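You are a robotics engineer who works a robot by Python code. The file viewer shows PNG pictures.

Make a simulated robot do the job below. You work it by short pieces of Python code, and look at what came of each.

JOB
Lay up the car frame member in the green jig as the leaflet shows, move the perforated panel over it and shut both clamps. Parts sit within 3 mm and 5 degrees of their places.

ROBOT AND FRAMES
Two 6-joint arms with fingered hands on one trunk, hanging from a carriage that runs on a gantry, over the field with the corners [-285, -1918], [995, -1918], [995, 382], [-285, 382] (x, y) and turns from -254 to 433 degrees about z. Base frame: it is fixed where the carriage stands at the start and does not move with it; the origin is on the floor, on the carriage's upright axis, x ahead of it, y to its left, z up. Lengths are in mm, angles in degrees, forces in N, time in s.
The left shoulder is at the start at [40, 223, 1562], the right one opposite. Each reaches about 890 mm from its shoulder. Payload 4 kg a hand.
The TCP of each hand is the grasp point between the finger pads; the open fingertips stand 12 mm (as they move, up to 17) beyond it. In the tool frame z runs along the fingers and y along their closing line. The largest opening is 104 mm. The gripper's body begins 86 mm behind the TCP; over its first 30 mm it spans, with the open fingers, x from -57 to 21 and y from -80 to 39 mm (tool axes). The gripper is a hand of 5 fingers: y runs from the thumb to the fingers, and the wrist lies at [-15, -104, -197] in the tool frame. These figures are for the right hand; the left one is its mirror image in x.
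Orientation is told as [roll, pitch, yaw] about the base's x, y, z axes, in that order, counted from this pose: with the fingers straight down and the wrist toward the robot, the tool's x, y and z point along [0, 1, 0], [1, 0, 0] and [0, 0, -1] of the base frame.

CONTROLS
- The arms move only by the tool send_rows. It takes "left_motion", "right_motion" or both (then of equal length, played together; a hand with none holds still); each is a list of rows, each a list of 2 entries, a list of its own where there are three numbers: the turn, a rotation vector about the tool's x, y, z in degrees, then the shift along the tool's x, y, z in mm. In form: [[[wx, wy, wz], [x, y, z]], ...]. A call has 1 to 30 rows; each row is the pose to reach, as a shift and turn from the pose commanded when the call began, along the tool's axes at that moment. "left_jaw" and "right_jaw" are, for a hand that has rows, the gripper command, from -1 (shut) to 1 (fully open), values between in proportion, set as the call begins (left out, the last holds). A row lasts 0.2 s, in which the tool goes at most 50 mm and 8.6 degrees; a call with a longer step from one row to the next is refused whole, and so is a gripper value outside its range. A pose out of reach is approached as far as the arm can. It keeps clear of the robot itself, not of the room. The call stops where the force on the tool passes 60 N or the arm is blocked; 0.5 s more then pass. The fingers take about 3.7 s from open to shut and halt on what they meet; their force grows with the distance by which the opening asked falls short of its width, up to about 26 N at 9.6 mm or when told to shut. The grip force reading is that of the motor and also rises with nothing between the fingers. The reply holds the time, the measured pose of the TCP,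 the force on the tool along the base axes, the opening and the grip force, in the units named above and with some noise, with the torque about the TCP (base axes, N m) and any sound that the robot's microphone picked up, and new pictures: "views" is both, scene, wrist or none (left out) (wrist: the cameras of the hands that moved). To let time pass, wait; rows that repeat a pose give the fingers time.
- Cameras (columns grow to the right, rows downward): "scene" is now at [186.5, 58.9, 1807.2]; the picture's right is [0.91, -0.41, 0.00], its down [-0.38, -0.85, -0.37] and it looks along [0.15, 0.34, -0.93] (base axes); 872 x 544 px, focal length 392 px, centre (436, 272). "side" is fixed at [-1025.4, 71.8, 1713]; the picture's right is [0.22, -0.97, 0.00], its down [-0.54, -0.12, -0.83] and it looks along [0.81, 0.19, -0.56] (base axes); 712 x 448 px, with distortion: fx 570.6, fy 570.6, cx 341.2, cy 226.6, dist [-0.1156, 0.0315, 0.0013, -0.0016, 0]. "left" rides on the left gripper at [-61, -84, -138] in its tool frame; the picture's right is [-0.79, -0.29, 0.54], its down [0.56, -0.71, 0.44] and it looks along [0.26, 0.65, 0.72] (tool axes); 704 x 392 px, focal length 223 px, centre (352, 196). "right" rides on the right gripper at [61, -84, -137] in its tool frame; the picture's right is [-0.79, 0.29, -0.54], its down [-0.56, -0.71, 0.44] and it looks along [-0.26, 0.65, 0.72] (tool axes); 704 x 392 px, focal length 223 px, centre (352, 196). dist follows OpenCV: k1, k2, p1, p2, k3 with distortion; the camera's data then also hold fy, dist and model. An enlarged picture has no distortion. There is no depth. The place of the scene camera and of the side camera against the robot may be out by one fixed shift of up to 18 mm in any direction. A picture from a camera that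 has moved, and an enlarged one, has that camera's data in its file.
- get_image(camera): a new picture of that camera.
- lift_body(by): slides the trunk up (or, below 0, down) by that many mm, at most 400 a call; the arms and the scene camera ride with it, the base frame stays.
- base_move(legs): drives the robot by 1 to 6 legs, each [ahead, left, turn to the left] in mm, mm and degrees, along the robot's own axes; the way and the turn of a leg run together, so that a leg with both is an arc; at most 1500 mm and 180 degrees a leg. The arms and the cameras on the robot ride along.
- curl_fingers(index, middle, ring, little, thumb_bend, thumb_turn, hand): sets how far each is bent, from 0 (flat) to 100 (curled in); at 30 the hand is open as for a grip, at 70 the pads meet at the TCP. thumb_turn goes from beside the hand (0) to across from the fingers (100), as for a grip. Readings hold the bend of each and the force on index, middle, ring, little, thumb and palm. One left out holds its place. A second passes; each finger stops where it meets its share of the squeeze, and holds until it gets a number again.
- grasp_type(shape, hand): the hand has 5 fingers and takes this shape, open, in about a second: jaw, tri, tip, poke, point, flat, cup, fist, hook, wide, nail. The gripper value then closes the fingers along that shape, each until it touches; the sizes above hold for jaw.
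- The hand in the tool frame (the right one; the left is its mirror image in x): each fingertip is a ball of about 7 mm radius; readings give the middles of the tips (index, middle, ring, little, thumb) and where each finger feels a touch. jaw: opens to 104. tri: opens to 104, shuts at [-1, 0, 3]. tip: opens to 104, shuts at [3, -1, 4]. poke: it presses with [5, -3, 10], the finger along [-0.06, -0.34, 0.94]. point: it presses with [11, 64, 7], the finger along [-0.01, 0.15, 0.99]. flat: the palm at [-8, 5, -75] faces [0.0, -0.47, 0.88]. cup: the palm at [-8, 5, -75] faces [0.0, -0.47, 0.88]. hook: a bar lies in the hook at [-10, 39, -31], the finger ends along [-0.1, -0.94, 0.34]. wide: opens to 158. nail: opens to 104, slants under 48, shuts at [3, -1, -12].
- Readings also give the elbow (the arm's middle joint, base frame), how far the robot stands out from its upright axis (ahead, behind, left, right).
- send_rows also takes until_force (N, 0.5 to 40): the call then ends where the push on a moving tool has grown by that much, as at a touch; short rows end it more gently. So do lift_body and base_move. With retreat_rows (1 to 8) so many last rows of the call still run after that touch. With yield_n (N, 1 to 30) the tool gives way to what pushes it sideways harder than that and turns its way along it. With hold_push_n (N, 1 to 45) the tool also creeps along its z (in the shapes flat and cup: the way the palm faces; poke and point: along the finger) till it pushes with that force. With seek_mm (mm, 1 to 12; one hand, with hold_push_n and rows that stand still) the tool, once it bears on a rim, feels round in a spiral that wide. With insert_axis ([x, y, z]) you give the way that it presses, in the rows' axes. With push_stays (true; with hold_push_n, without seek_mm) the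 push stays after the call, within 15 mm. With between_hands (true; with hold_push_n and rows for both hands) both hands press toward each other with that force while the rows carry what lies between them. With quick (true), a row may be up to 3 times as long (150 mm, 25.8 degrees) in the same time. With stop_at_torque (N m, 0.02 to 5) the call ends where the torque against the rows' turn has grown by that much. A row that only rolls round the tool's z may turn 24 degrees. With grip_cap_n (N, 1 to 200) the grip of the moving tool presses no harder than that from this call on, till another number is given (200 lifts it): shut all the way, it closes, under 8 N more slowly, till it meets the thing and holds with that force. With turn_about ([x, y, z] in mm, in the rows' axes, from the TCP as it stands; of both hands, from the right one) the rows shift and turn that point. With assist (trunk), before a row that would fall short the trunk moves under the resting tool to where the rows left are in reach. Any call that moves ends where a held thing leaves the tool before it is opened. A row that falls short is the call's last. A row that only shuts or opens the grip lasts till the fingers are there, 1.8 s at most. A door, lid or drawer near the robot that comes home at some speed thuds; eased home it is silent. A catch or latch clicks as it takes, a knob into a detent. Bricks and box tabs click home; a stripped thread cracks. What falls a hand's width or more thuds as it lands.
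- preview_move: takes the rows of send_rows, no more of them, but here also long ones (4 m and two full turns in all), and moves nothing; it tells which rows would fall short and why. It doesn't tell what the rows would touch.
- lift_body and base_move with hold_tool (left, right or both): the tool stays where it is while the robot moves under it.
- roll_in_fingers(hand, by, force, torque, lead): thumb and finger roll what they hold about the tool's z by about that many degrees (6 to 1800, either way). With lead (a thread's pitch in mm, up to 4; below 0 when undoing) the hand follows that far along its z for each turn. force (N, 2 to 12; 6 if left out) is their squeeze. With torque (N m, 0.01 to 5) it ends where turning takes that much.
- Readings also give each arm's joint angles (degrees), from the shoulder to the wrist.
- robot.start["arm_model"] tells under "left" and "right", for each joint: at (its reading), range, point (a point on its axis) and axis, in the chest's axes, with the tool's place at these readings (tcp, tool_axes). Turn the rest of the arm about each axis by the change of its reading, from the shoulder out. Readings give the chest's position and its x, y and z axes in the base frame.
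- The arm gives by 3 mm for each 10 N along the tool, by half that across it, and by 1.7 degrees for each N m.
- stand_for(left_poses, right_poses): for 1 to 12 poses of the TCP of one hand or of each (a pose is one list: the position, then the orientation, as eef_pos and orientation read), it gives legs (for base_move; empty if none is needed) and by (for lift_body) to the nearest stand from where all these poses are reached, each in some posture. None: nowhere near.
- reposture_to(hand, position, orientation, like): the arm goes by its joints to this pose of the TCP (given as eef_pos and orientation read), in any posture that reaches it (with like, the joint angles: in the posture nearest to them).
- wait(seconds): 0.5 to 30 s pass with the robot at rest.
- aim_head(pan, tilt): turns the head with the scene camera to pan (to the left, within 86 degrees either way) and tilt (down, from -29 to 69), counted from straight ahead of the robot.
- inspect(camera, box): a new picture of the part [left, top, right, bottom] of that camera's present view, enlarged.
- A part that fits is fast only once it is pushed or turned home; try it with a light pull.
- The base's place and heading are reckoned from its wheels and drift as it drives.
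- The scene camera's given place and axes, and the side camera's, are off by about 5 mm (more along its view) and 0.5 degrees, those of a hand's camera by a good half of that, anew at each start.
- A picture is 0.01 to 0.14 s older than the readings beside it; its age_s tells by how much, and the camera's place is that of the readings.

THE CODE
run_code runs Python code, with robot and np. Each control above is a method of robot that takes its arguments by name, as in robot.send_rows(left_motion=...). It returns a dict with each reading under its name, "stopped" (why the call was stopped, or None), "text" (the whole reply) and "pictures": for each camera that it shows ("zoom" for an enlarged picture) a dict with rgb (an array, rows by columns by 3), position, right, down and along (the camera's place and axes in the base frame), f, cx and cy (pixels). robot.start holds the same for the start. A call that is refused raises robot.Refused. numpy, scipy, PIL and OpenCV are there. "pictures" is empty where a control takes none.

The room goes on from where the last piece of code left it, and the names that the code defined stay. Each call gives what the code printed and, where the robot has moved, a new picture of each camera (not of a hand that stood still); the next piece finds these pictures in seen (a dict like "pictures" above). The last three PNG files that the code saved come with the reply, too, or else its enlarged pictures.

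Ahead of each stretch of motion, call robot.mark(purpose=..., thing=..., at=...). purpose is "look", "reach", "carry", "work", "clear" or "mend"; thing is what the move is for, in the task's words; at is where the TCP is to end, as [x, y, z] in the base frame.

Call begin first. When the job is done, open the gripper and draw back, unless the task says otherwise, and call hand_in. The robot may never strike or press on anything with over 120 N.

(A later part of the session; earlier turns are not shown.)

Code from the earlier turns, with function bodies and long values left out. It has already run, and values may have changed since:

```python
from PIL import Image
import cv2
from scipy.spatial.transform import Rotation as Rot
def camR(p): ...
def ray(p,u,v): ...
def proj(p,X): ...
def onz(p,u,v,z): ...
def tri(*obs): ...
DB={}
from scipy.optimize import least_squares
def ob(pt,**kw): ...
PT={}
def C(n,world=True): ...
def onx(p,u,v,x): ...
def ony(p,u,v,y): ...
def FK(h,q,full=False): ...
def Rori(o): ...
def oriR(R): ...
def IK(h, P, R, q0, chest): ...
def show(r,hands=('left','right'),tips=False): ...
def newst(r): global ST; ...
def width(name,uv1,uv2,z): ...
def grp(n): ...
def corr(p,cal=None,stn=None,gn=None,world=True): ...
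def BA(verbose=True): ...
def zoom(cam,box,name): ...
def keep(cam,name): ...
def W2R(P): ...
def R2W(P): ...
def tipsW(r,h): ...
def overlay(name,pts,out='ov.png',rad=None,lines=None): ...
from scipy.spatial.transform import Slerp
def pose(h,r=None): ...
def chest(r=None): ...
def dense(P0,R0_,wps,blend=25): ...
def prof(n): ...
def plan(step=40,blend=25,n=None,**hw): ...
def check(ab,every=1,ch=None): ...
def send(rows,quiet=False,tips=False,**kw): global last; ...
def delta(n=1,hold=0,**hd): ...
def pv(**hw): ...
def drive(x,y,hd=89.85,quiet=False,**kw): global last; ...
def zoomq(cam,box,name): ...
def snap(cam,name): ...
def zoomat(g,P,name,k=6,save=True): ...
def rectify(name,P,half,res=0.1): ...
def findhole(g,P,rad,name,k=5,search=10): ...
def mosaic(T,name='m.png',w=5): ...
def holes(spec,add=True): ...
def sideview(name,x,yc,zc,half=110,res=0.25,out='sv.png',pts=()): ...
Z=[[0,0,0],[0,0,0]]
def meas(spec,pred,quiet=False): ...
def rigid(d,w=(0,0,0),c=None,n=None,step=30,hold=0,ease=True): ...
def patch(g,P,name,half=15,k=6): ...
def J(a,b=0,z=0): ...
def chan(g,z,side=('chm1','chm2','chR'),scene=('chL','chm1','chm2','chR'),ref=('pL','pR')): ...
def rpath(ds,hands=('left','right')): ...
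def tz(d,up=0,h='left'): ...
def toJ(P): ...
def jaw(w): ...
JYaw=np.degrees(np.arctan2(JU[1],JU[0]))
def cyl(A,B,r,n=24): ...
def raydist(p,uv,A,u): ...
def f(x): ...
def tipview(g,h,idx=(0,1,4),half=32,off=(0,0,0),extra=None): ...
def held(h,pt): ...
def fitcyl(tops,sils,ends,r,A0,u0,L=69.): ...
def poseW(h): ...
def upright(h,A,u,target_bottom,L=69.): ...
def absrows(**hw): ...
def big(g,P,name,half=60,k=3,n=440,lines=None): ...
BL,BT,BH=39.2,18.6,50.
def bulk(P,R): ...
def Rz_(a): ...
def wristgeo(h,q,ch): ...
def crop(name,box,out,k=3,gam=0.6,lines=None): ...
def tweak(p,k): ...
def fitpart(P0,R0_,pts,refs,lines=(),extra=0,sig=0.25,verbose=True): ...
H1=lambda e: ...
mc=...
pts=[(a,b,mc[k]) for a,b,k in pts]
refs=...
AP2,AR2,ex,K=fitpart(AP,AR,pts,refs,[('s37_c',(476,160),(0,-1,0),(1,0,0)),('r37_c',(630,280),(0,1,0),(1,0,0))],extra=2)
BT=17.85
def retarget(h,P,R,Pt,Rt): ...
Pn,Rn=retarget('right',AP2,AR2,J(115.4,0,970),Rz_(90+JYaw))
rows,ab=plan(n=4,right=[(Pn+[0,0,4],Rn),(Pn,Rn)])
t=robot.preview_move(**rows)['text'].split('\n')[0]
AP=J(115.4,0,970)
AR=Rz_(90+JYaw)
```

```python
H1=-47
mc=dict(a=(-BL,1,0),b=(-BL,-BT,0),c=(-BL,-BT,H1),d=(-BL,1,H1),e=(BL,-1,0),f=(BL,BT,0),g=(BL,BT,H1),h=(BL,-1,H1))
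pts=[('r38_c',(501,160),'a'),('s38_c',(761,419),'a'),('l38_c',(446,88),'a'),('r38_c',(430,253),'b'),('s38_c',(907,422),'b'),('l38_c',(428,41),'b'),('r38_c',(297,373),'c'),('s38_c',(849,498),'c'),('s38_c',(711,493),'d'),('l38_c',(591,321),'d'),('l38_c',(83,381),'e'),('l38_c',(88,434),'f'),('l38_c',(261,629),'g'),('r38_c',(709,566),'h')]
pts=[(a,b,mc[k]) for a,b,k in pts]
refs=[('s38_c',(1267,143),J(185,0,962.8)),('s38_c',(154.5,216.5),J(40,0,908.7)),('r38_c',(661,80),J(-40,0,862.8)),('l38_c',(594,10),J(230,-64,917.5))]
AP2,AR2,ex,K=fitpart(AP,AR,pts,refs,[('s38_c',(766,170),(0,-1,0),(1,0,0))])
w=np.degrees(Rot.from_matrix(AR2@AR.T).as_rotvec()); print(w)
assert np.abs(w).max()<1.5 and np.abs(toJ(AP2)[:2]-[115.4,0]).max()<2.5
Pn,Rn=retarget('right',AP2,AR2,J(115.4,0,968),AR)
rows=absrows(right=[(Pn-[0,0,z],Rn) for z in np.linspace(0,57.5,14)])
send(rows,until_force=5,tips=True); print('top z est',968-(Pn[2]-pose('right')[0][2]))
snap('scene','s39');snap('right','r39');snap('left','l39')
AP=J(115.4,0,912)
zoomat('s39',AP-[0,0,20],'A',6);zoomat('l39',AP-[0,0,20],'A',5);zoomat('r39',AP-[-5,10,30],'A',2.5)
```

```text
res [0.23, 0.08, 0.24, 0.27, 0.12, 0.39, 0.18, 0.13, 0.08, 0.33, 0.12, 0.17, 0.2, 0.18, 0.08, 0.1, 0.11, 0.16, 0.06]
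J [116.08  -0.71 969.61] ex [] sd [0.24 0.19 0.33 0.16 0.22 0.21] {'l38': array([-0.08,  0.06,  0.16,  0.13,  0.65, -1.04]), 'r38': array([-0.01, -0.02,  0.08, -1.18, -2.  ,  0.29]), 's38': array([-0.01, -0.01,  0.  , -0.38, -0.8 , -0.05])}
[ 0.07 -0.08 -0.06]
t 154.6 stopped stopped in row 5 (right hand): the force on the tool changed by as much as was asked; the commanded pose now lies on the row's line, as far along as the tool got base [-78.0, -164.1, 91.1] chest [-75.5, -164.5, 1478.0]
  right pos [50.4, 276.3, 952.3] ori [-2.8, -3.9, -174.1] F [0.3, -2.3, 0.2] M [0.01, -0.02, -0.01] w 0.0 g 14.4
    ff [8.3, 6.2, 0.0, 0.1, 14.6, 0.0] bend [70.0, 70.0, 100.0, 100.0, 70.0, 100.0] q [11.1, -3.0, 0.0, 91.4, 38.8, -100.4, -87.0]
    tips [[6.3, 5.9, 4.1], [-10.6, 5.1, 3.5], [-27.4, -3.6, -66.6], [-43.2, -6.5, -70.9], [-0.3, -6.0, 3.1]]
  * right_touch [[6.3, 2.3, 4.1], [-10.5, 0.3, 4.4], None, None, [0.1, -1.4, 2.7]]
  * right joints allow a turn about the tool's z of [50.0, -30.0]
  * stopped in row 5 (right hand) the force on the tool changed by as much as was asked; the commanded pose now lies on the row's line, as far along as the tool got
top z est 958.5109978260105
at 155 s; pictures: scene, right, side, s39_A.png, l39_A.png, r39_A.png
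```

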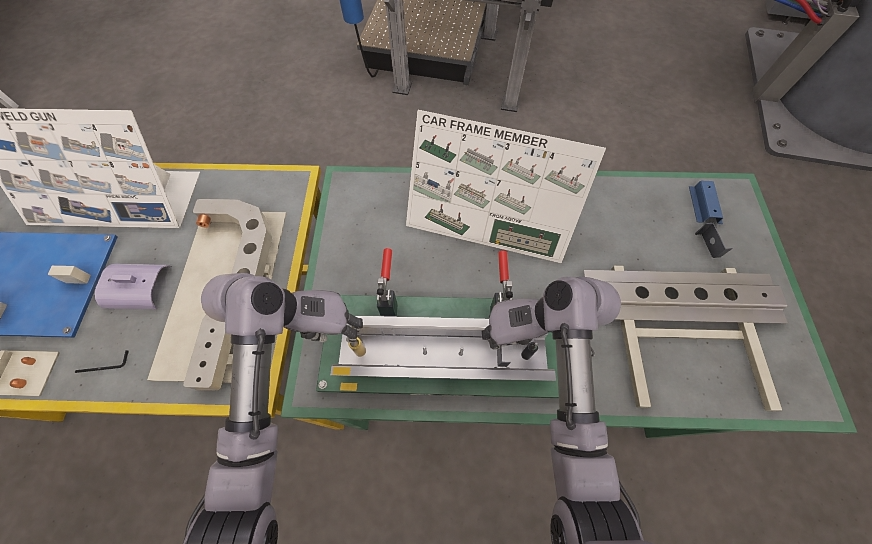

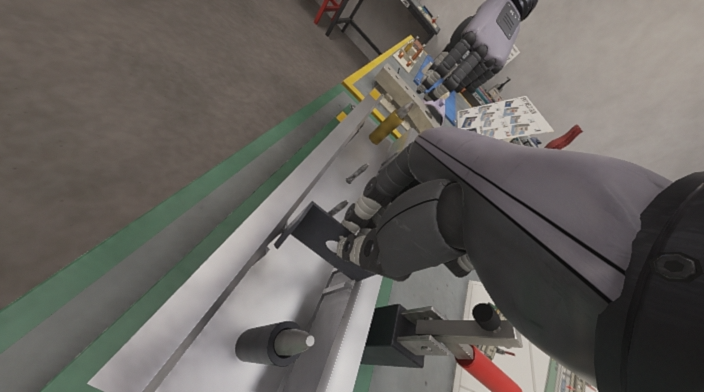

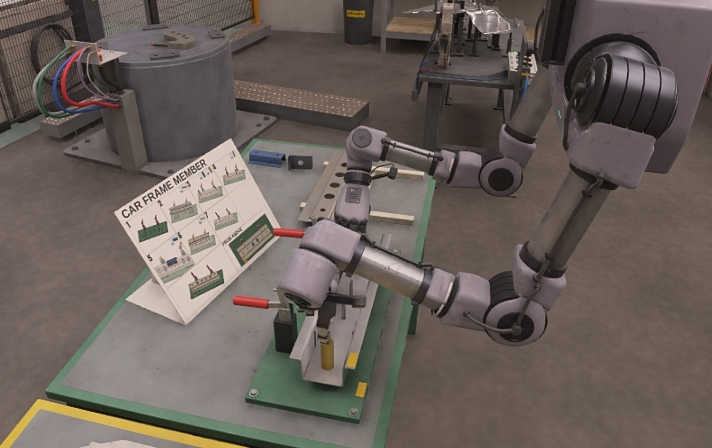

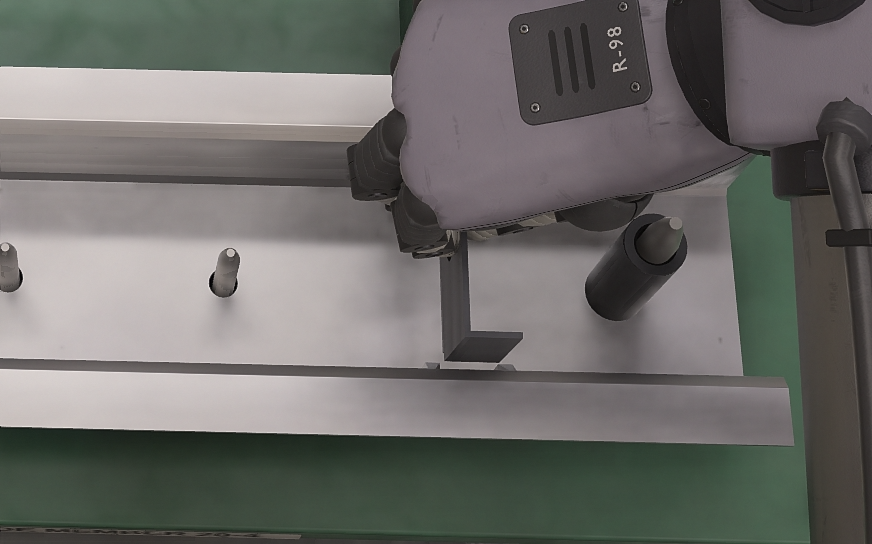

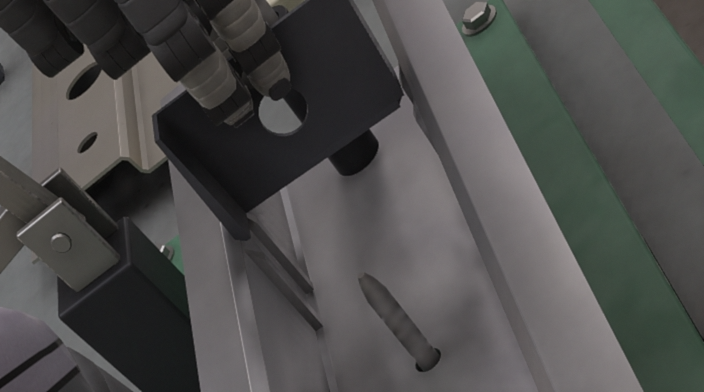

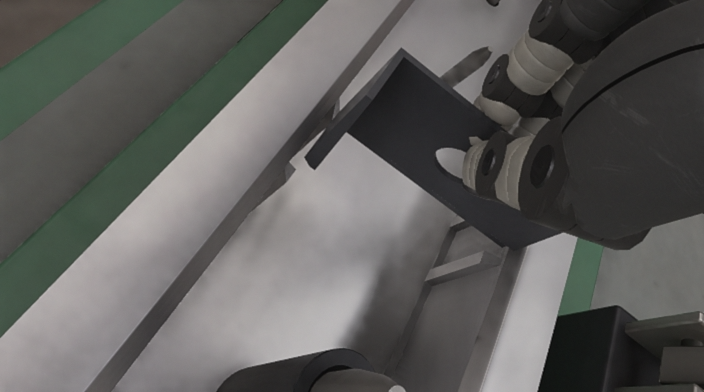

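```python
pts=[('r39_A',(402,47),'a'),('s39_A',(465,336.5),'a'),('r39_A',(366.5,94),'b'),('s39_A',(523,338),'b'),('r39_A',(305,158),'c'),('s39_A',(499,363),'c'),('s39_A',(444,361),'d'),('l39_A',(403,95),'d'),('l39_A',(152,115),'e'),('l39_A',(155,141),'f'),('l39_A',(237,240),'g'),('r39_A',(514,251),'h')]
pts=[(a,b,mc[k]) for a,b,k in pts]
refs=[('s39_A',(675,223.5),J(185,0,962.8)),('s39_A',(230,253),J(40,0,908.7)),('l39_A',(362,276),J(40,0,908.7)),('l39_A',(428.5,359.5),J(40,0,862.8)),('r39_A',(489,50),J(40,0,908.7))]
AP2,AR2,ex,K=fitpart(J(115.4,0,958),AR,pts,refs,[('s39_A',(467,240),(0,-1,0),(1,0,0))])
w=np.degrees(Rot.from_matrix(AR2@AR.T).as_rotvec()); print(w)
for k in 'cdgh': print(k,toJ(AP2+AR2@np.array(mc[k])))
```

```text
res [0.14, 0.02, 0.18, 0.12, 0.21, 0.21, 0.07, 0.19, 0.12, 0.27, 0.7, 0.1, 0.12, 0.2, 0.11, 0.14, 0.14, 0.07]
J [114.99   0.7  961.  ] ex [] sd [0.23 0.18 0.29 0.17 0.23 0.21] {'l39': array([-0.03,  0.01,  0.07, -0.48,  0.28, -0.56]), 'r39': array([ 0.11,  0.03,  0.05, -1.3 , -1.14, -0.04]), 's39': array([-0.01, -0.  ,  0.  , -0.25, -0.52, -0.06])}
[2.03 0.31 0.02]
c [132.6  -36.8  912.54]
d [113.75 -36.8  912.64]
g [ 96.89  41.54 915.51]
h [115.74  41.55 915.41]
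at 155 s; pictures: none, as the robot has not moved
```

```python
Pn,Rn=retarget('right',AP2,AR2,J(115.3,-0.3,961),AR)
rows=absrows(right=[(Pn-[0,0,z],Rn) for z in [0,0]+list(np.linspace(3,50.5,12))])
send(rows,until_force=5,tips=True); zt=961-(Pn[2]-pose('right')[0][2]); print('top z est',zt)
snap('scene','s40');snap('right','r40');snap('left','l40')
AP=J(115.4,0,zt)
zoomat('s40',AP-[0,0,20],'A',6);zoomat('l40',AP-[0,0,30],'A',5);zoomat('r40',AP-[-5,10,30],'A',2.5)
```

```text
t 156.2 stopped stopped in row 5 (right hand): the force on the tool changed by as much as was asked; the commanded pose now lies on the row's line, as far along as the tool got base [-78.0, -164.2, 91.1] chest [-75.5, -164.1, 1478.1]
  right pos [51.0, 275.4, 948.3] ori [-0.8, -3.9, -174.4] F [0.1, 2.6, 0.8] M [0.04, -0.02, 0.02] w 0.0 g 14.2
    ff [8.0, 6.1, 0.0, 0.0, 14.2, 0.0] bend [70.0, 70.0, 100.0, 100.0, 70.0, 100.0] q [12.1, -2.9, 0.0, 89.4, 39.0, -101.0, -86.3]
    tips [[6.3, 5.9, 4.1], [-10.6, 5.1, 3.5], [-27.4, -3.6, -66.6], [-43.2, -6.5, -70.9], [-0.3, -6.0, 3.1]]
  * right_touch [[6.5, 2.2, 4.5], [-9.9, -0.5, 4.0], None, None, [-0.9, -1.9, 3.1]]
  * right joints allow a turn about the tool's z of [50.0, -30.0]
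  * stopped in row 5 (right hand) the force on the tool changed by as much as was asked; the commanded pose now lies on the row's line, as far along as the tool got
top z est 957.1503297419339
at 156 s; pictures: scene, right, side, s40_A.png, l40_A.png, r40_A.png
```

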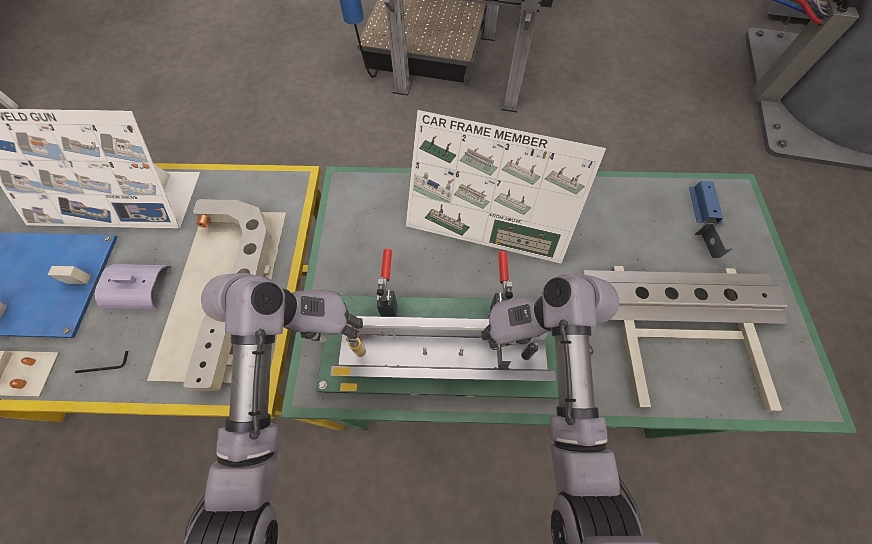

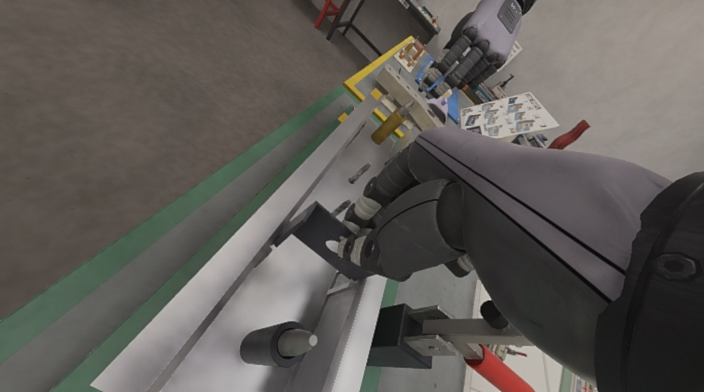

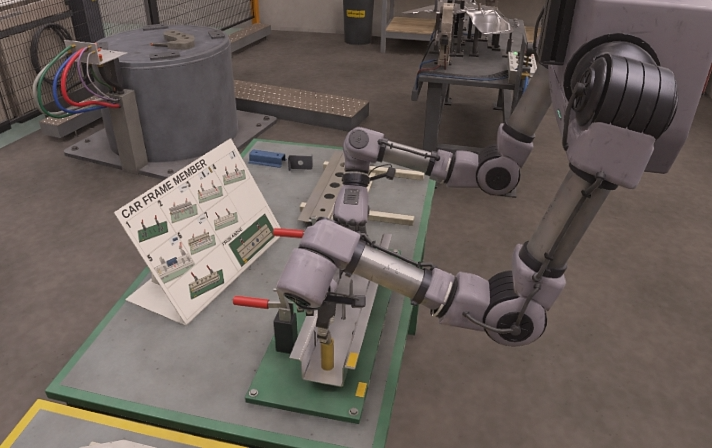

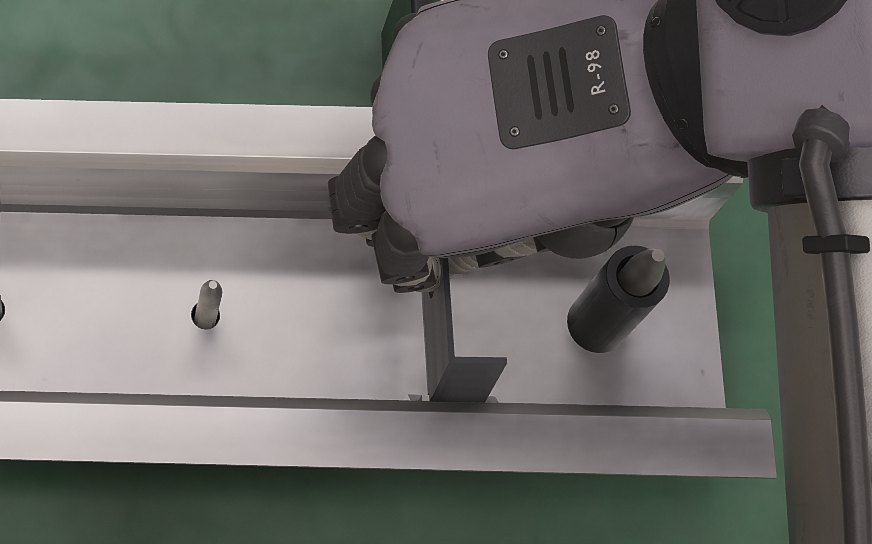

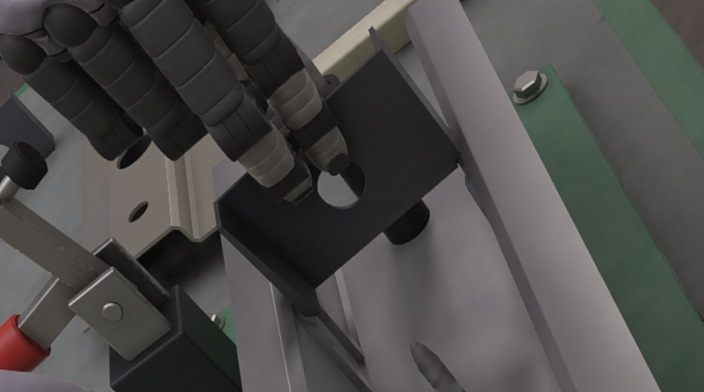

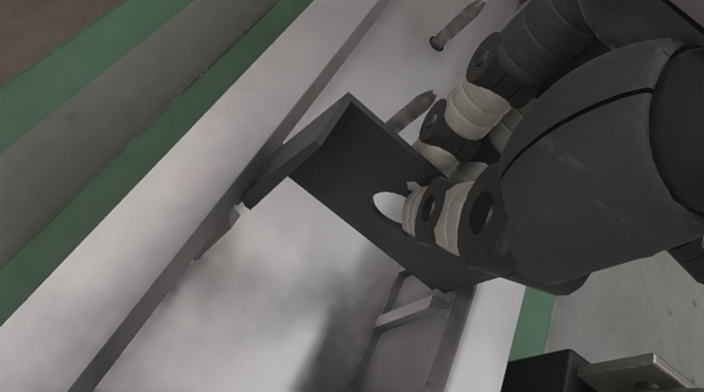

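```python
pts=[('r40_A',(349,92),'a'),('s40_A',(449,361.5),'a'),('r40_A',(313.5,138),'b'),('s40_A',(507,363),'b'),('r40_A',(243,196),'c'),('s40_A',(485,403.5),'c'),('s40_A',(430,402),'d'),('l40_A',(461,155),'d'),('l40_A',(214,203),'e'),('l40_A',(217,229),'f'),('l40_A',(383,49),'a'),('l40_A',(374,27),'b'),('r40_A',(447,293),'h')]
pts=[(a,b,mc[k]) for a,b,k in pts]
refs=[('s40_A',(657.5,255),J(185,0,962.8)),('s40_A',(212.5,284.5),J(40,0,908.7)),('l40_A',(414,344),J(40,0,908.7)),('r40_A',(437.5,44),J(-40,0,862.8)),('r40_A',(434,93),J(40,0,908.7))]
AP2,AR2,ex,K=fitpart(J(115.4,0,958),AR,pts,refs,[('s40_A',(449.5,262),(0,-1,0),(1,0,0))])
w=np.degrees(Rot.from_matrix(AR2@AR.T).as_rotvec()); print(w)
for k in 'cdgh': print(k,toJ(AP2+AR2@np.array(mc[k])))
crop('r40_A',[170,130,370,290],'r40_c',4); crop('r40_A',[340,220,540,380],'r40_d',4);crop('s40_A',[380,330,560,440],'s40_c',5)
```

```text
res [0.28, 0.34, 0.54, 0.14, 0.21, 0.56, 0.35, 0.19, 0.34, 0.38, 0.26, 0.24, 0.65, 0.15, 0.25, 0.24, 0.33, 0.83, 0.15]
J [115.22   2.37 957.72] ex [] sd [0.24 0.2  0.35 0.18 0.24 0.23] {'l40': array([-0.03, -0.02,  0.07,  0.2 ,  0.51, -1.09]), 'r40': array([ 0.03, -0.31,  0.14, -1.89, -2.54,  0.01]), 's40': array([-0.01, -0.01,  0.  , -0.35, -0.65, -0.08])}
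[-3.72  0.07  0.47]
c [133.35 -39.65 913.34]
d [114.5  -39.81 913.37]
g [ 97.    38.29 908.31]
h [115.85  38.44 908.28]
at 156 s; pictures: r40_c.png, r40_d.png, s40_c.png
```

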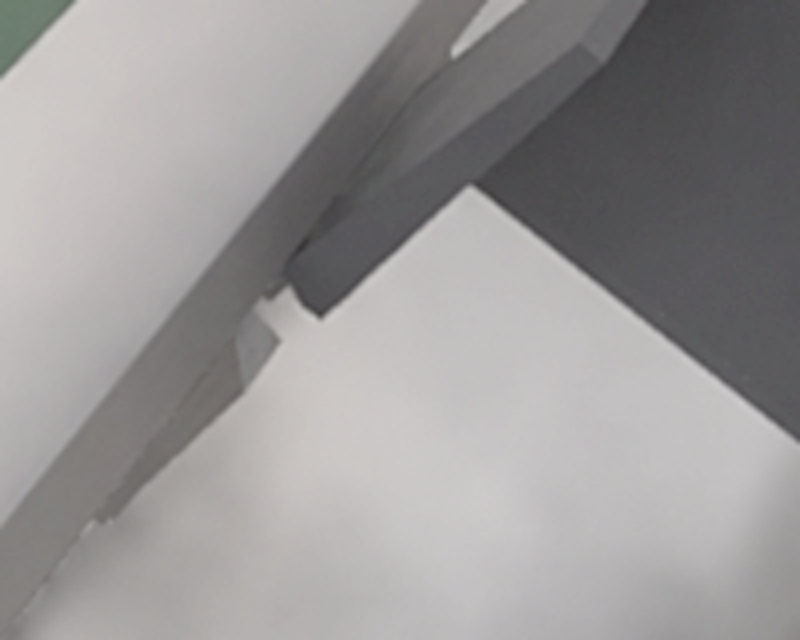

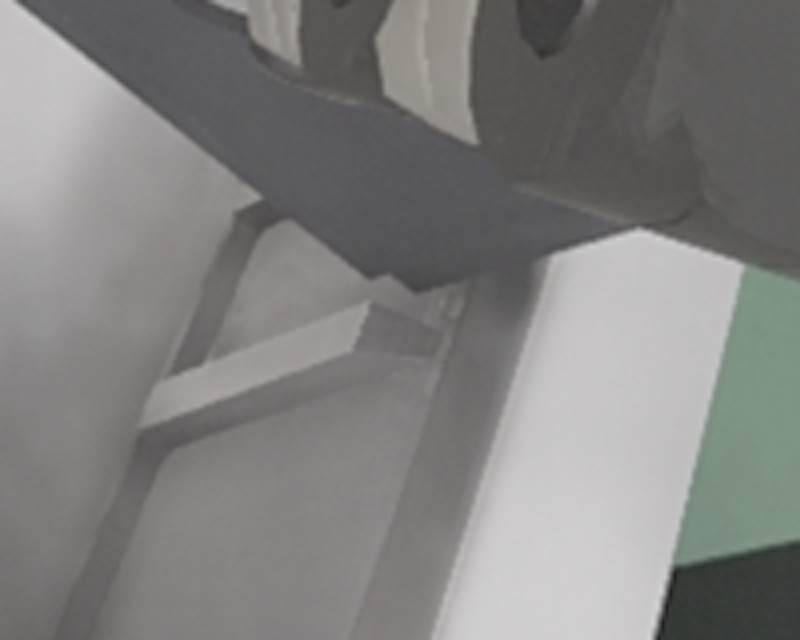

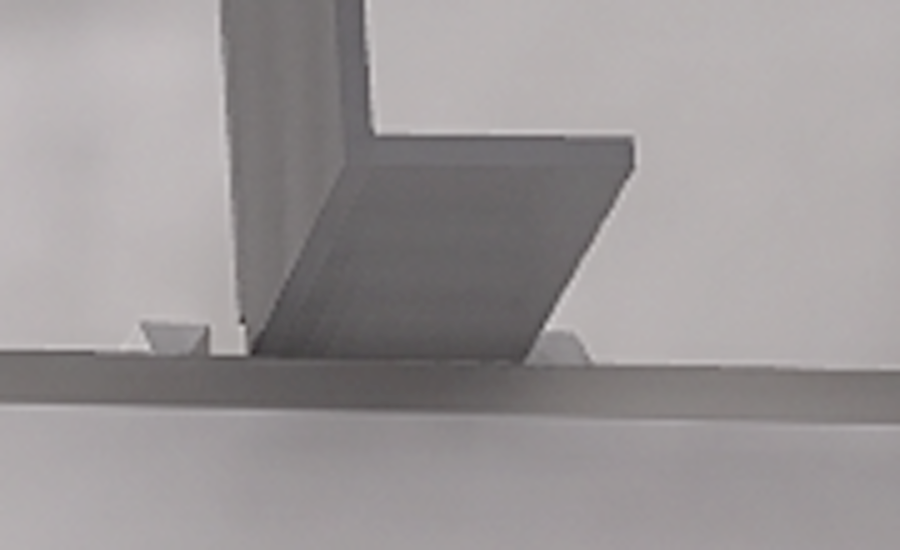

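```python
bc=AP2+AR2@np.array([0,0,-47]); print(toJ(bc))
sl=Slerp([0,1],Rot.from_matrix(np.array([AR2,AR])))
def at(b,t):
    R=sl(t).as_matrix(); return retarget('right',AP2,AR2,b-R@np.array([0,0,-47]),R)
wp=[at(J(115.3,1.2,bc[2]+.3),0),at(J(115.3,1.2,bc[2]-1.5),.5),at(J(115.3,1.2,bc[2]-3.5),1)]+[at(J(115.3,0.8,z),1) for z in np.linspace(bc[2]-7,863.5,10)]
send(absrows(right=wp),until_force=5,tips=True); zt=863.5+47-(wp[-1][0][2]-pose('right')[0][2]); print('top z est',zt)
snap('scene','s41');snap('right','r41');snap('left','l41')
AP=J(115.4,0,zt)
zoomat('s41',AP-[0,0,20],'A',6);zoomat('l41',AP-[0,0,30],'A',5);zoomat('r41',AP-[-5,10,30],'A',2.5)
```

```text
[115.17  -0.68 910.82]
t 157.6 stopped stopped in row 5 (right hand): the force on the tool changed by as much as was asked; the commanded pose now lies on the row's line, as far along as the tool got base [-78.0, -164.2, 91.1] chest [-75.5, -164.0, 1478.1]
  right pos [52.4, 275.7, 948.6] ori [-4.1, -3.4, -174.5] F [0.1, 2.5, 1.7] M [0.0, 0.03, 0.0] w 0.0 g 13.9
    ff [7.9, 6.0, 0.0, 0.1, 14.0, 0.0] bend [70.0, 71.0, 100.0, 100.0, 70.0, 100.0] q [10.0, -3.2, 0.0, 92.1, 38.0, -98.9, -88.0]
    tips [[6.3, 5.9, 4.1], [-10.6, 5.1, 3.5], [-27.4, -3.6, -66.6], [-43.2, -6.5, -70.9], [-0.3, -6.0, 3.1]]
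  * right_touch [[6.1, 0.7, 3.9], [-10.2, 0.0, 3.9], None, None, [-0.9, -0.7, 3.2]]
  * right joints allow a turn about the tool's z of [50.0, -30.0]
  * stopped in row 5 (right hand) the force on the tool changed by as much as was asked; the commanded pose now lies on the row's line, as far along as the tool got
top z est 957.8886295090427
at 158 s; pictures: scene, right, side, s41_A.png, l41_A.png, r41_A.png
```

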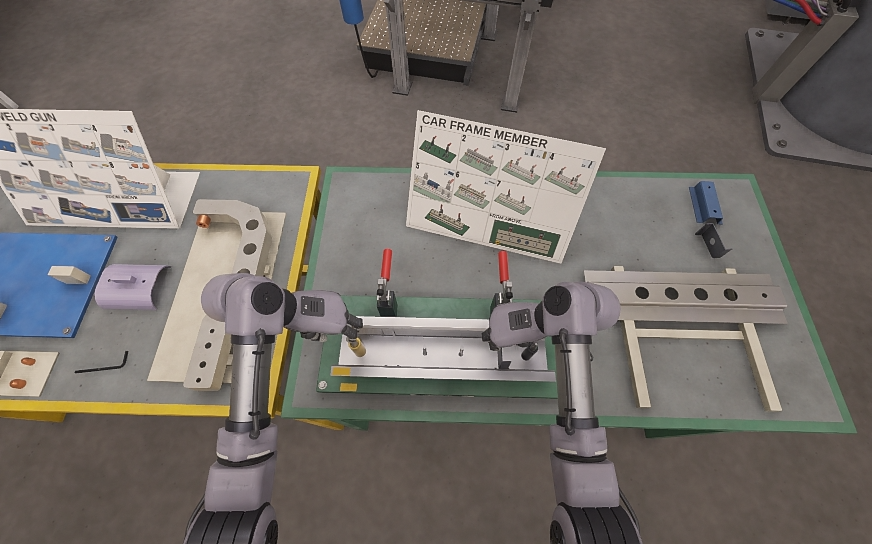

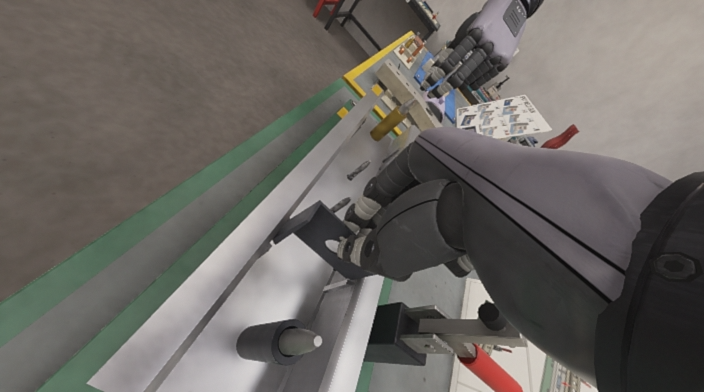

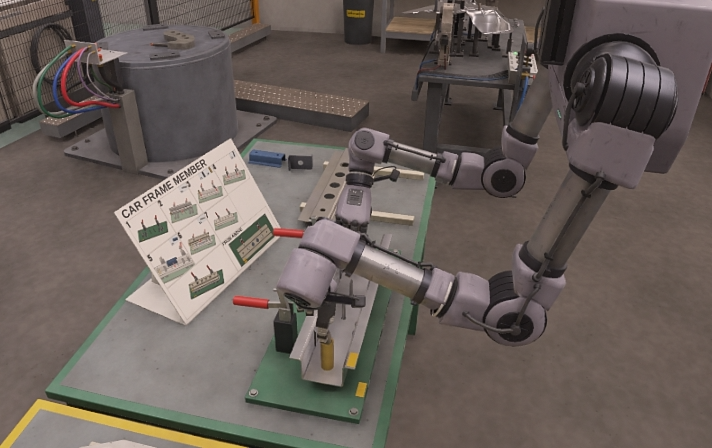

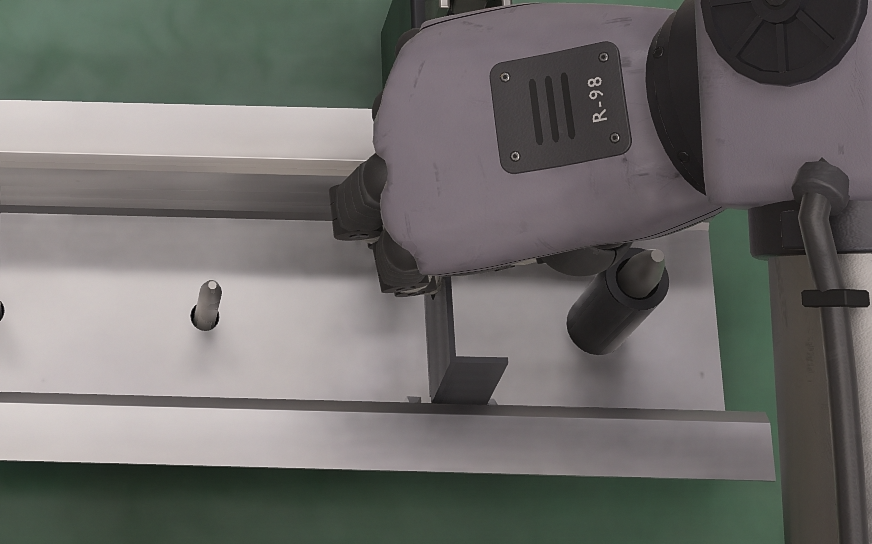

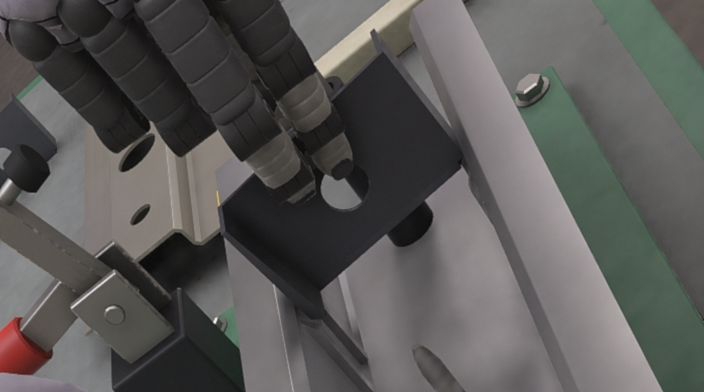

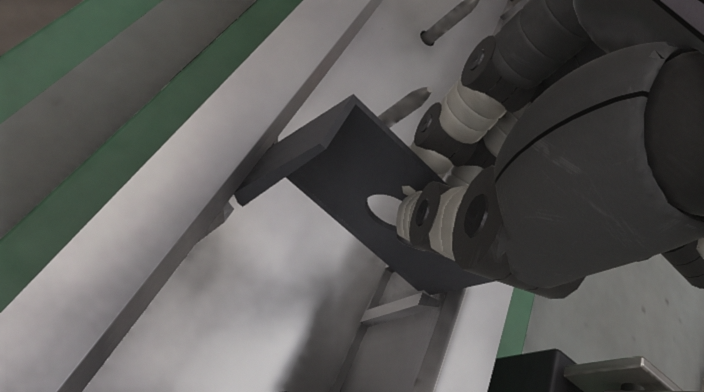

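```python
send(rpath([[-0.6,3.2,0.6]]*3,['right']))
snap('scene','s42');snap('right','r42');snap('left','l42')
zoomat('s42',AP-[0,0,20],'A',6);zoomat('l42',AP-[0,0,30],'A',5);zoomat('r42',AP-[-5,10,30],'A',2.5)
```

```text
t 158.3 stopped None base [-78.0, -164.2, 91.1] chest [-75.5, -164.5, 1478.0]
  right pos [51.2, 275.7, 948.8] ori [-4.5, -3.4, -174.4] F [0.7, 1.3, -1.1] M [0.02, 0.02, -0.01] w 0.0 g 13.3
    ff [7.7, 5.5, 0.0, 0.0, 13.3, 0.0] bend [70.0, 71.0, 100.0, 100.0, 70.0, 100.0] q [10.0, -3.2, 0.0, 92.1, 38.0, -98.5, -88.3]
  * left_mean force [0.09, 0.48, -0.3]
  * right_mean force [0.17, 0.02, -0.73]
  * right_touch [[6.6, 0.4, 4.3], [-10.6, -0.5, 4.1], None, None, [-0.3, -1.0, 2.8]]
  * right joints allow a turn about the tool's z of [50.0, -30.0]
at 158 s; pictures: scene, side, s42_A.png, l42_A.png, r42_A.png
```

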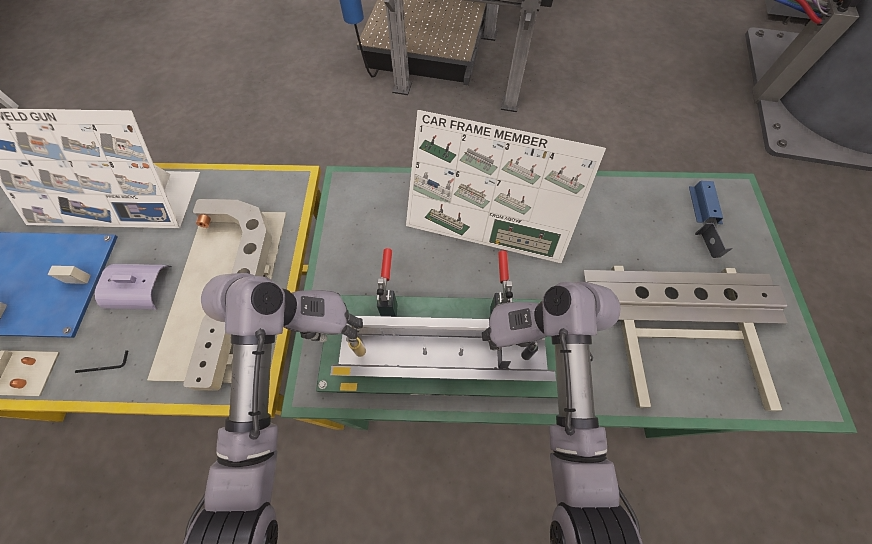

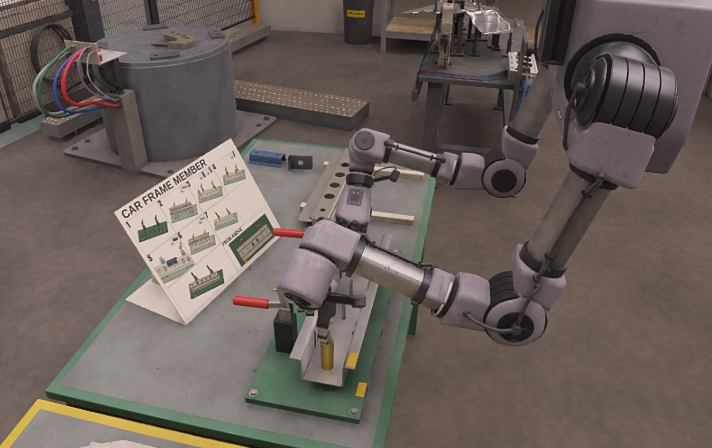

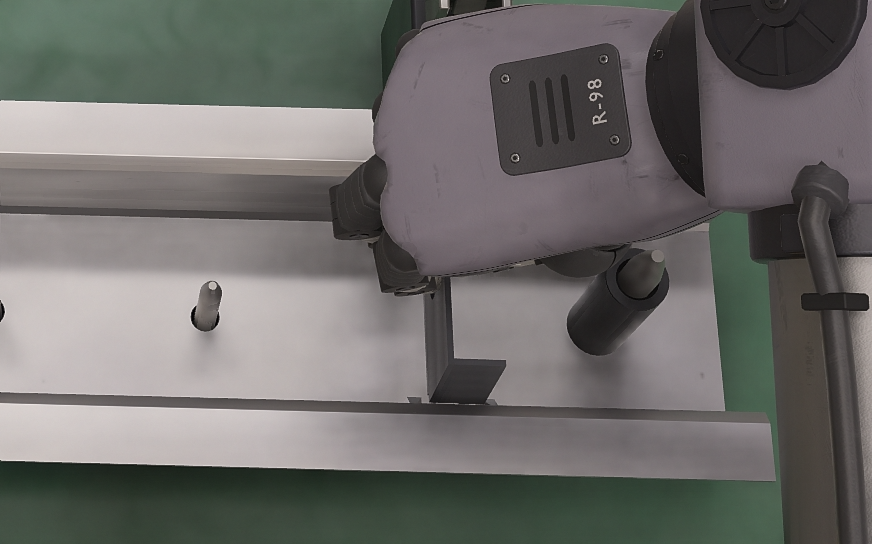

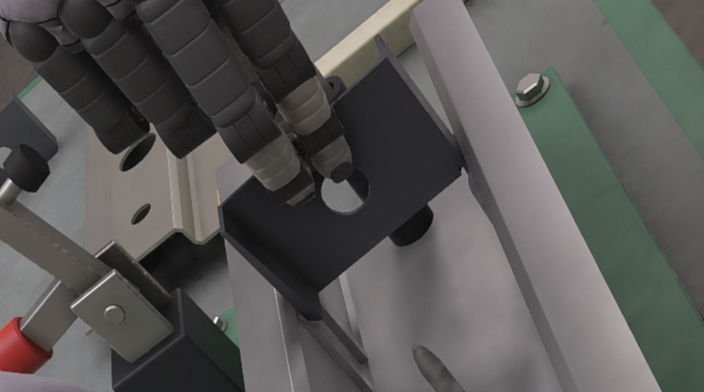

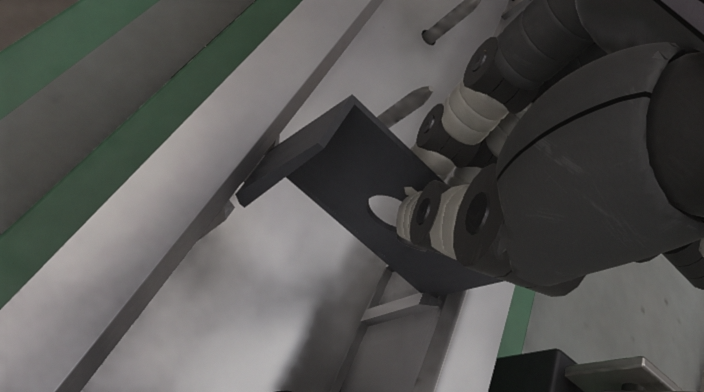

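```python
pts=[('r42_A',(353,95),'a'),('s42_A',(448.5,364),'a'),('r42_A',(319,141),'b'),('s42_A',(506,366),'b'),('r42_A',(236,196),'c'),('s42_A',(485,404),'c'),('s42_A',(430,402),'d'),('l42_A',(464,162),'d'),('l42_A',(219,206),'e'),('l42_A',(222,232),'f'),('l42_A',(390,57),'a'),('l42_A',(381,34),'b'),('r42_A',(437,297),'h')]
pts=[(a,b,mc[k]) for a,b,k in pts]
refs=[('s42_A',(657.5,257),J(185,0,962.8)),('s42_A',(212.5,285.5),J(40,0,908.7)),('l42_A',(416,347),J(40,0,908.7)),('r42_A',(429,37),J(-40,0,862.8)),('r42_A',(430,89),J(40,0,908.7))]
AP2,AR2,ex,K=fitpart(J(115.4,0,958),AR,pts,refs,[('s42_A',(450.5,282),(0,-1,0),(1,0,0))])
w=np.degrees(Rot.from_matrix(AR2@AR.T).as_rotvec()); print(w)
for k in 'cdgh': print(k,toJ(AP2+AR2@np.array(mc[k])))
bc=AP2+AR2@np.array([0,0,-47]); b0=toJ(bc); print(b0)
sl=Slerp([0,1],Rot.from_matrix(np.array([AR2,AR])))
wp=[at(J(115.2,b0[1]+1.0,bc[2]-1.5),0),at(J(115.2,b0[1]+1.0,bc[2]-4),.3),at(J(115.2,b0[1]+.8,bc[2]-7),.6)]+[at(J(115.2,b0[1]+.5,z),1) for z in np.linspace(bc[2]-11,863.5,9)]
send(absrows(right=wp),until_force=5,tips=True); zt=863.5+47-(wp[-1][0][2]-pose('right')[0][2]); print('top z est',zt)
snap('scene','s43');snap('right','r43');snap('left','l43')
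AP=J(115.4,0,zt)
zoomat('s43',AP-[0,0,20],'A',6);zoomat('l43',AP-[0,0,30],'A',5);zoomat('r43',AP-[-5,10,30],'A',2.5)
```

```text
res [0.47, 0.29, 0.25, 0.1, 0.12, 0.38, 0.14, 0.61, 0.34, 0.21, 0.39, 0.4, 0.4, 0.11, 0.32, 0.23, 0.37, 0.6, 0.09]
J [115.68   2.44 956.17] ex [] sd [0.24 0.2  0.34 0.18 0.23 0.23] {'l42': array([-0.05,  0.01, -0.11, -1.09,  0.18, -0.06]), 'r42': array([-0.12, -0.07,  0.11, -1.68, -2.75, -0.89]), 's42': array([-0.01, -0.01, -0.  , -0.38, -0.48, -0.05])}
[-2.97 -0.49 -0.04]
c [133.9  -39.15 911.42]
d [115.05 -39.14 911.26]
g [ 98.27  39.16 907.04]
h [117.12  39.15 907.21]
[116.08   0.   909.23]
t 161.5 stopped stopped in row 12 (right hand): the force on the tool changed by as much as was asked; the commanded pose now lies on the row's line, as far along as the tool got base [-78.0, -164.1, 91.1] chest [-75.5, -164.4, 1478.1]
  right pos [50.1, 274.6, 905.9] ori [-7.5, -3.6, -174.0] F [0.6, -1.8, 0.9] M [0.0, -0.03, 0.02] w 0.0 g 13.9
    ff [7.6, 6.2, 0.0, 0.0, 13.8, 0.0] bend [70.0, 71.0, 100.0, 100.0, 70.0, 100.0] q [8.5, -2.8, 0.0, 86.0, 38.3, -90.4, -95.1]
    tips [[6.3, 5.9, 4.1], [-10.6, 5.1, 3.5], [-27.4, -3.6, -66.6], [-43.2, -6.5, -70.9], [-0.3, -6.0, 3.1]]
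  * right_touch [[5.8, 1.1, 4.2], [-10.0, -0.1, 3.6], None, None, [0.5, -0.9, 4.7]]
  * right joints allow a turn about the tool's z of [60.0, -70.0]
  * stopped in row 12 (right hand) the force on the tool changed by as much as was asked; the commanded pose now lies on the row's line, as far along as the tool got
top z est 913.1453101277558
at 162 s; pictures: scene, right, side, s43_A.png, l43_A.png, r43_A.png
```

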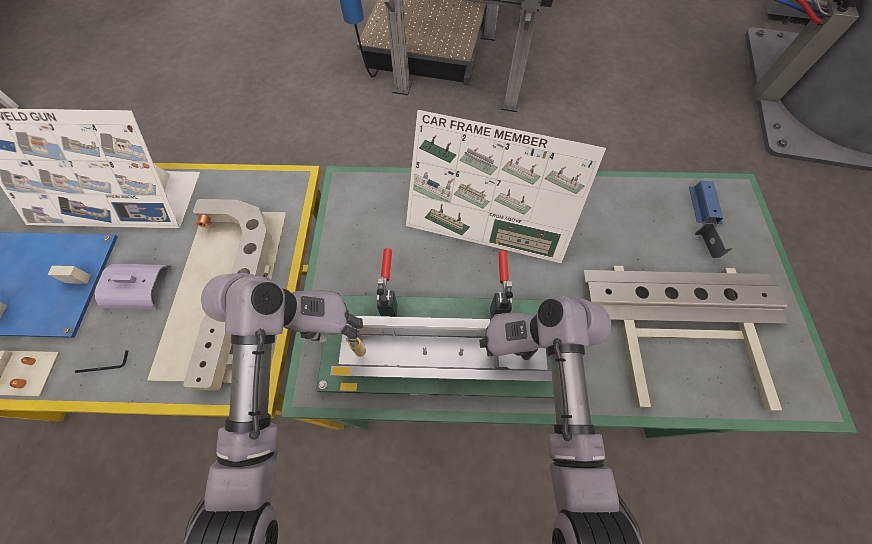

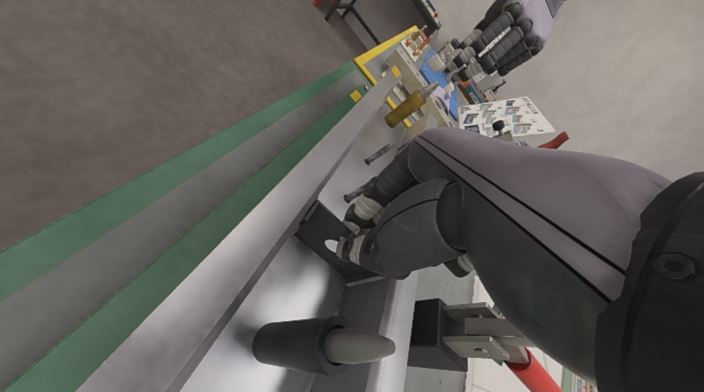

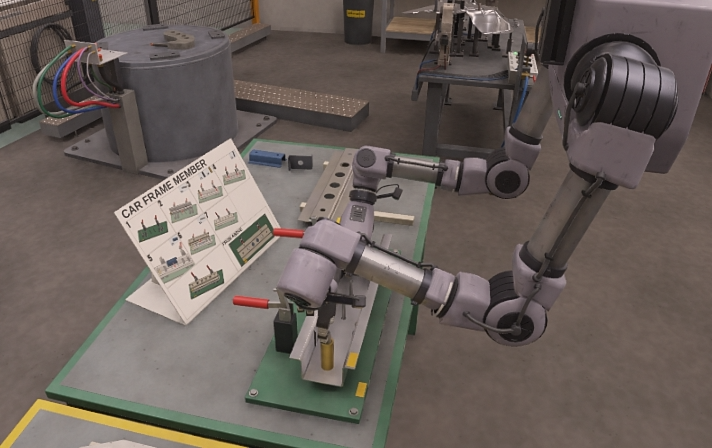

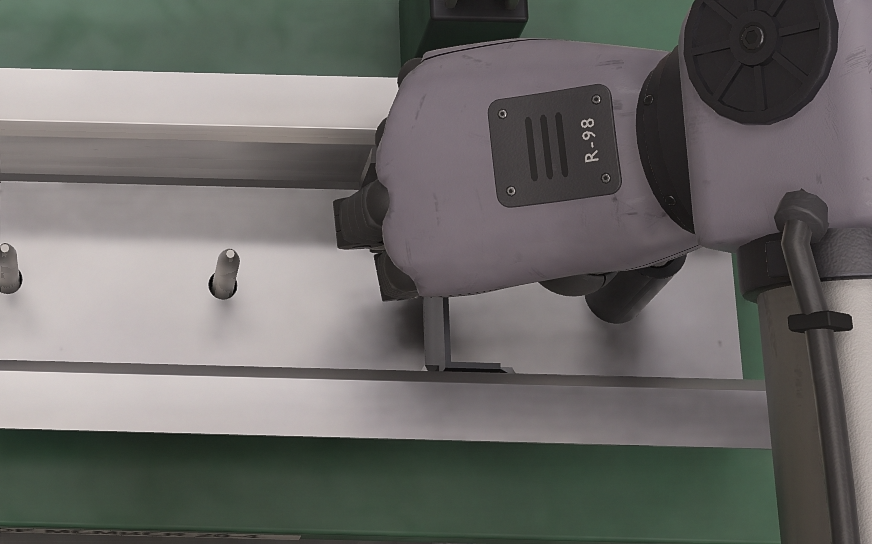

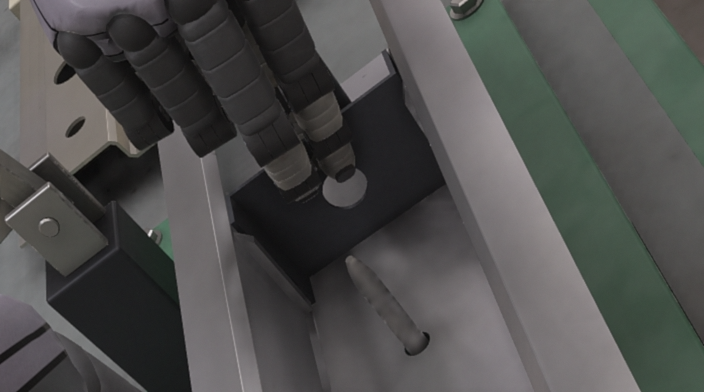

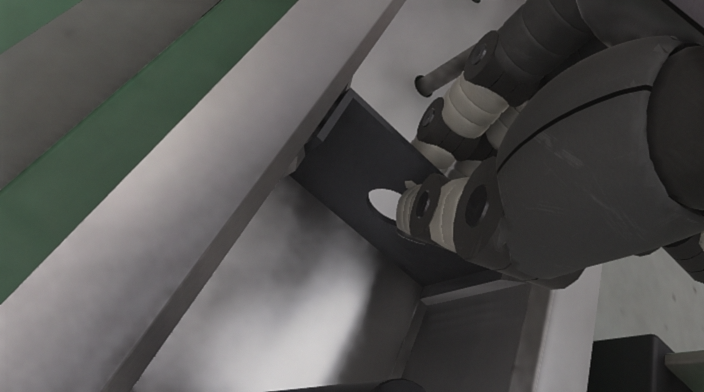

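```python
robot.mark(purpose='clear',thing='bulkhead',at=[50,272,1025])
P,R=pose('right')
rows,ab=plan(step=25,blend=20,right=[(P+[0,0,30],None),([48,270,975],[0,0,177])]); rows={k:[Z,Z]+v for k,v in rows.items()}
send(rows,right_jaw=jaw(24))
last=robot.lift_body(by=50); show(last)
snap('scene','s44');snap('right','r44');snap('left','l44')
AP=J(115.4,0,912)
for i,(g,k) in enumerate((('s44',6),('r44',3),('l44',5))):
    zoomat(g,AP-[0,0,25],'A',k,save=False); overlay(g+'_A',[],f'ov{i}.png',7,bulk(AP,AR))
```

```text
t 164.6 stopped None base [-78.0, -164.2, 91.1] chest [-75.5, -164.3, 1478.1]
  right pos [49.0, 269.9, 974.8] ori [0.1, 0.0, 176.7] F [-0.6, 0.4, -0.3] M [0.0, 0.0, 0.01] w 21.7 g 0.1
    ff [0.1, 0.1, 0.0, 0.1, 0.0, 0.1] bend [61.0, 61.0, 95.0, 96.0, 62.0, 100.0] q [9.1, -6.4, 0.0, 98.3, 31.1, -101.9, -76.7]
  * right joints allow a turn about the tool's z of [30.0, -20.0]
t 165.9 stopped None base [-78.0, -164.2, 91.1] chest [-75.5, -163.4, 1528.9]
  left pos [-274.0, 270.3, 1039.9] ori [0.2, -0.1, 8.1] F [-0.3, -0.1, 0.9] M [0.0, 0.0, 0.0] w 36.8 g 0.0
    ff [0.0, 0.0, 0.1, 0.1, 0.0, 0.0] bend [56.0, 56.0, 95.0, 96.0, 55.0, 100.0] q [9.3, 4.3, 0.0, 100.9, 42.0, -101.3, -71.7]
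  right pos [49.2, 269.2, 1024.5] ori [0.1, 0.1, 176.7] F [-0.9, -0.2, 0.0] M [-0.02, 0.02, 0.0] w 21.7 g 0.1
    ff [0.0, 0.1, 0.0, 0.0, 0.0, 0.0] bend [61.0, 61.0, 95.0, 96.0, 62.0, 100.0] q [9.1, -6.3, 0.0, 98.2, 31.2, -101.9, -76.7]
at 166 s; pictures: scene, right, left, side, ov0.png, ov1.png, ov2.png
```

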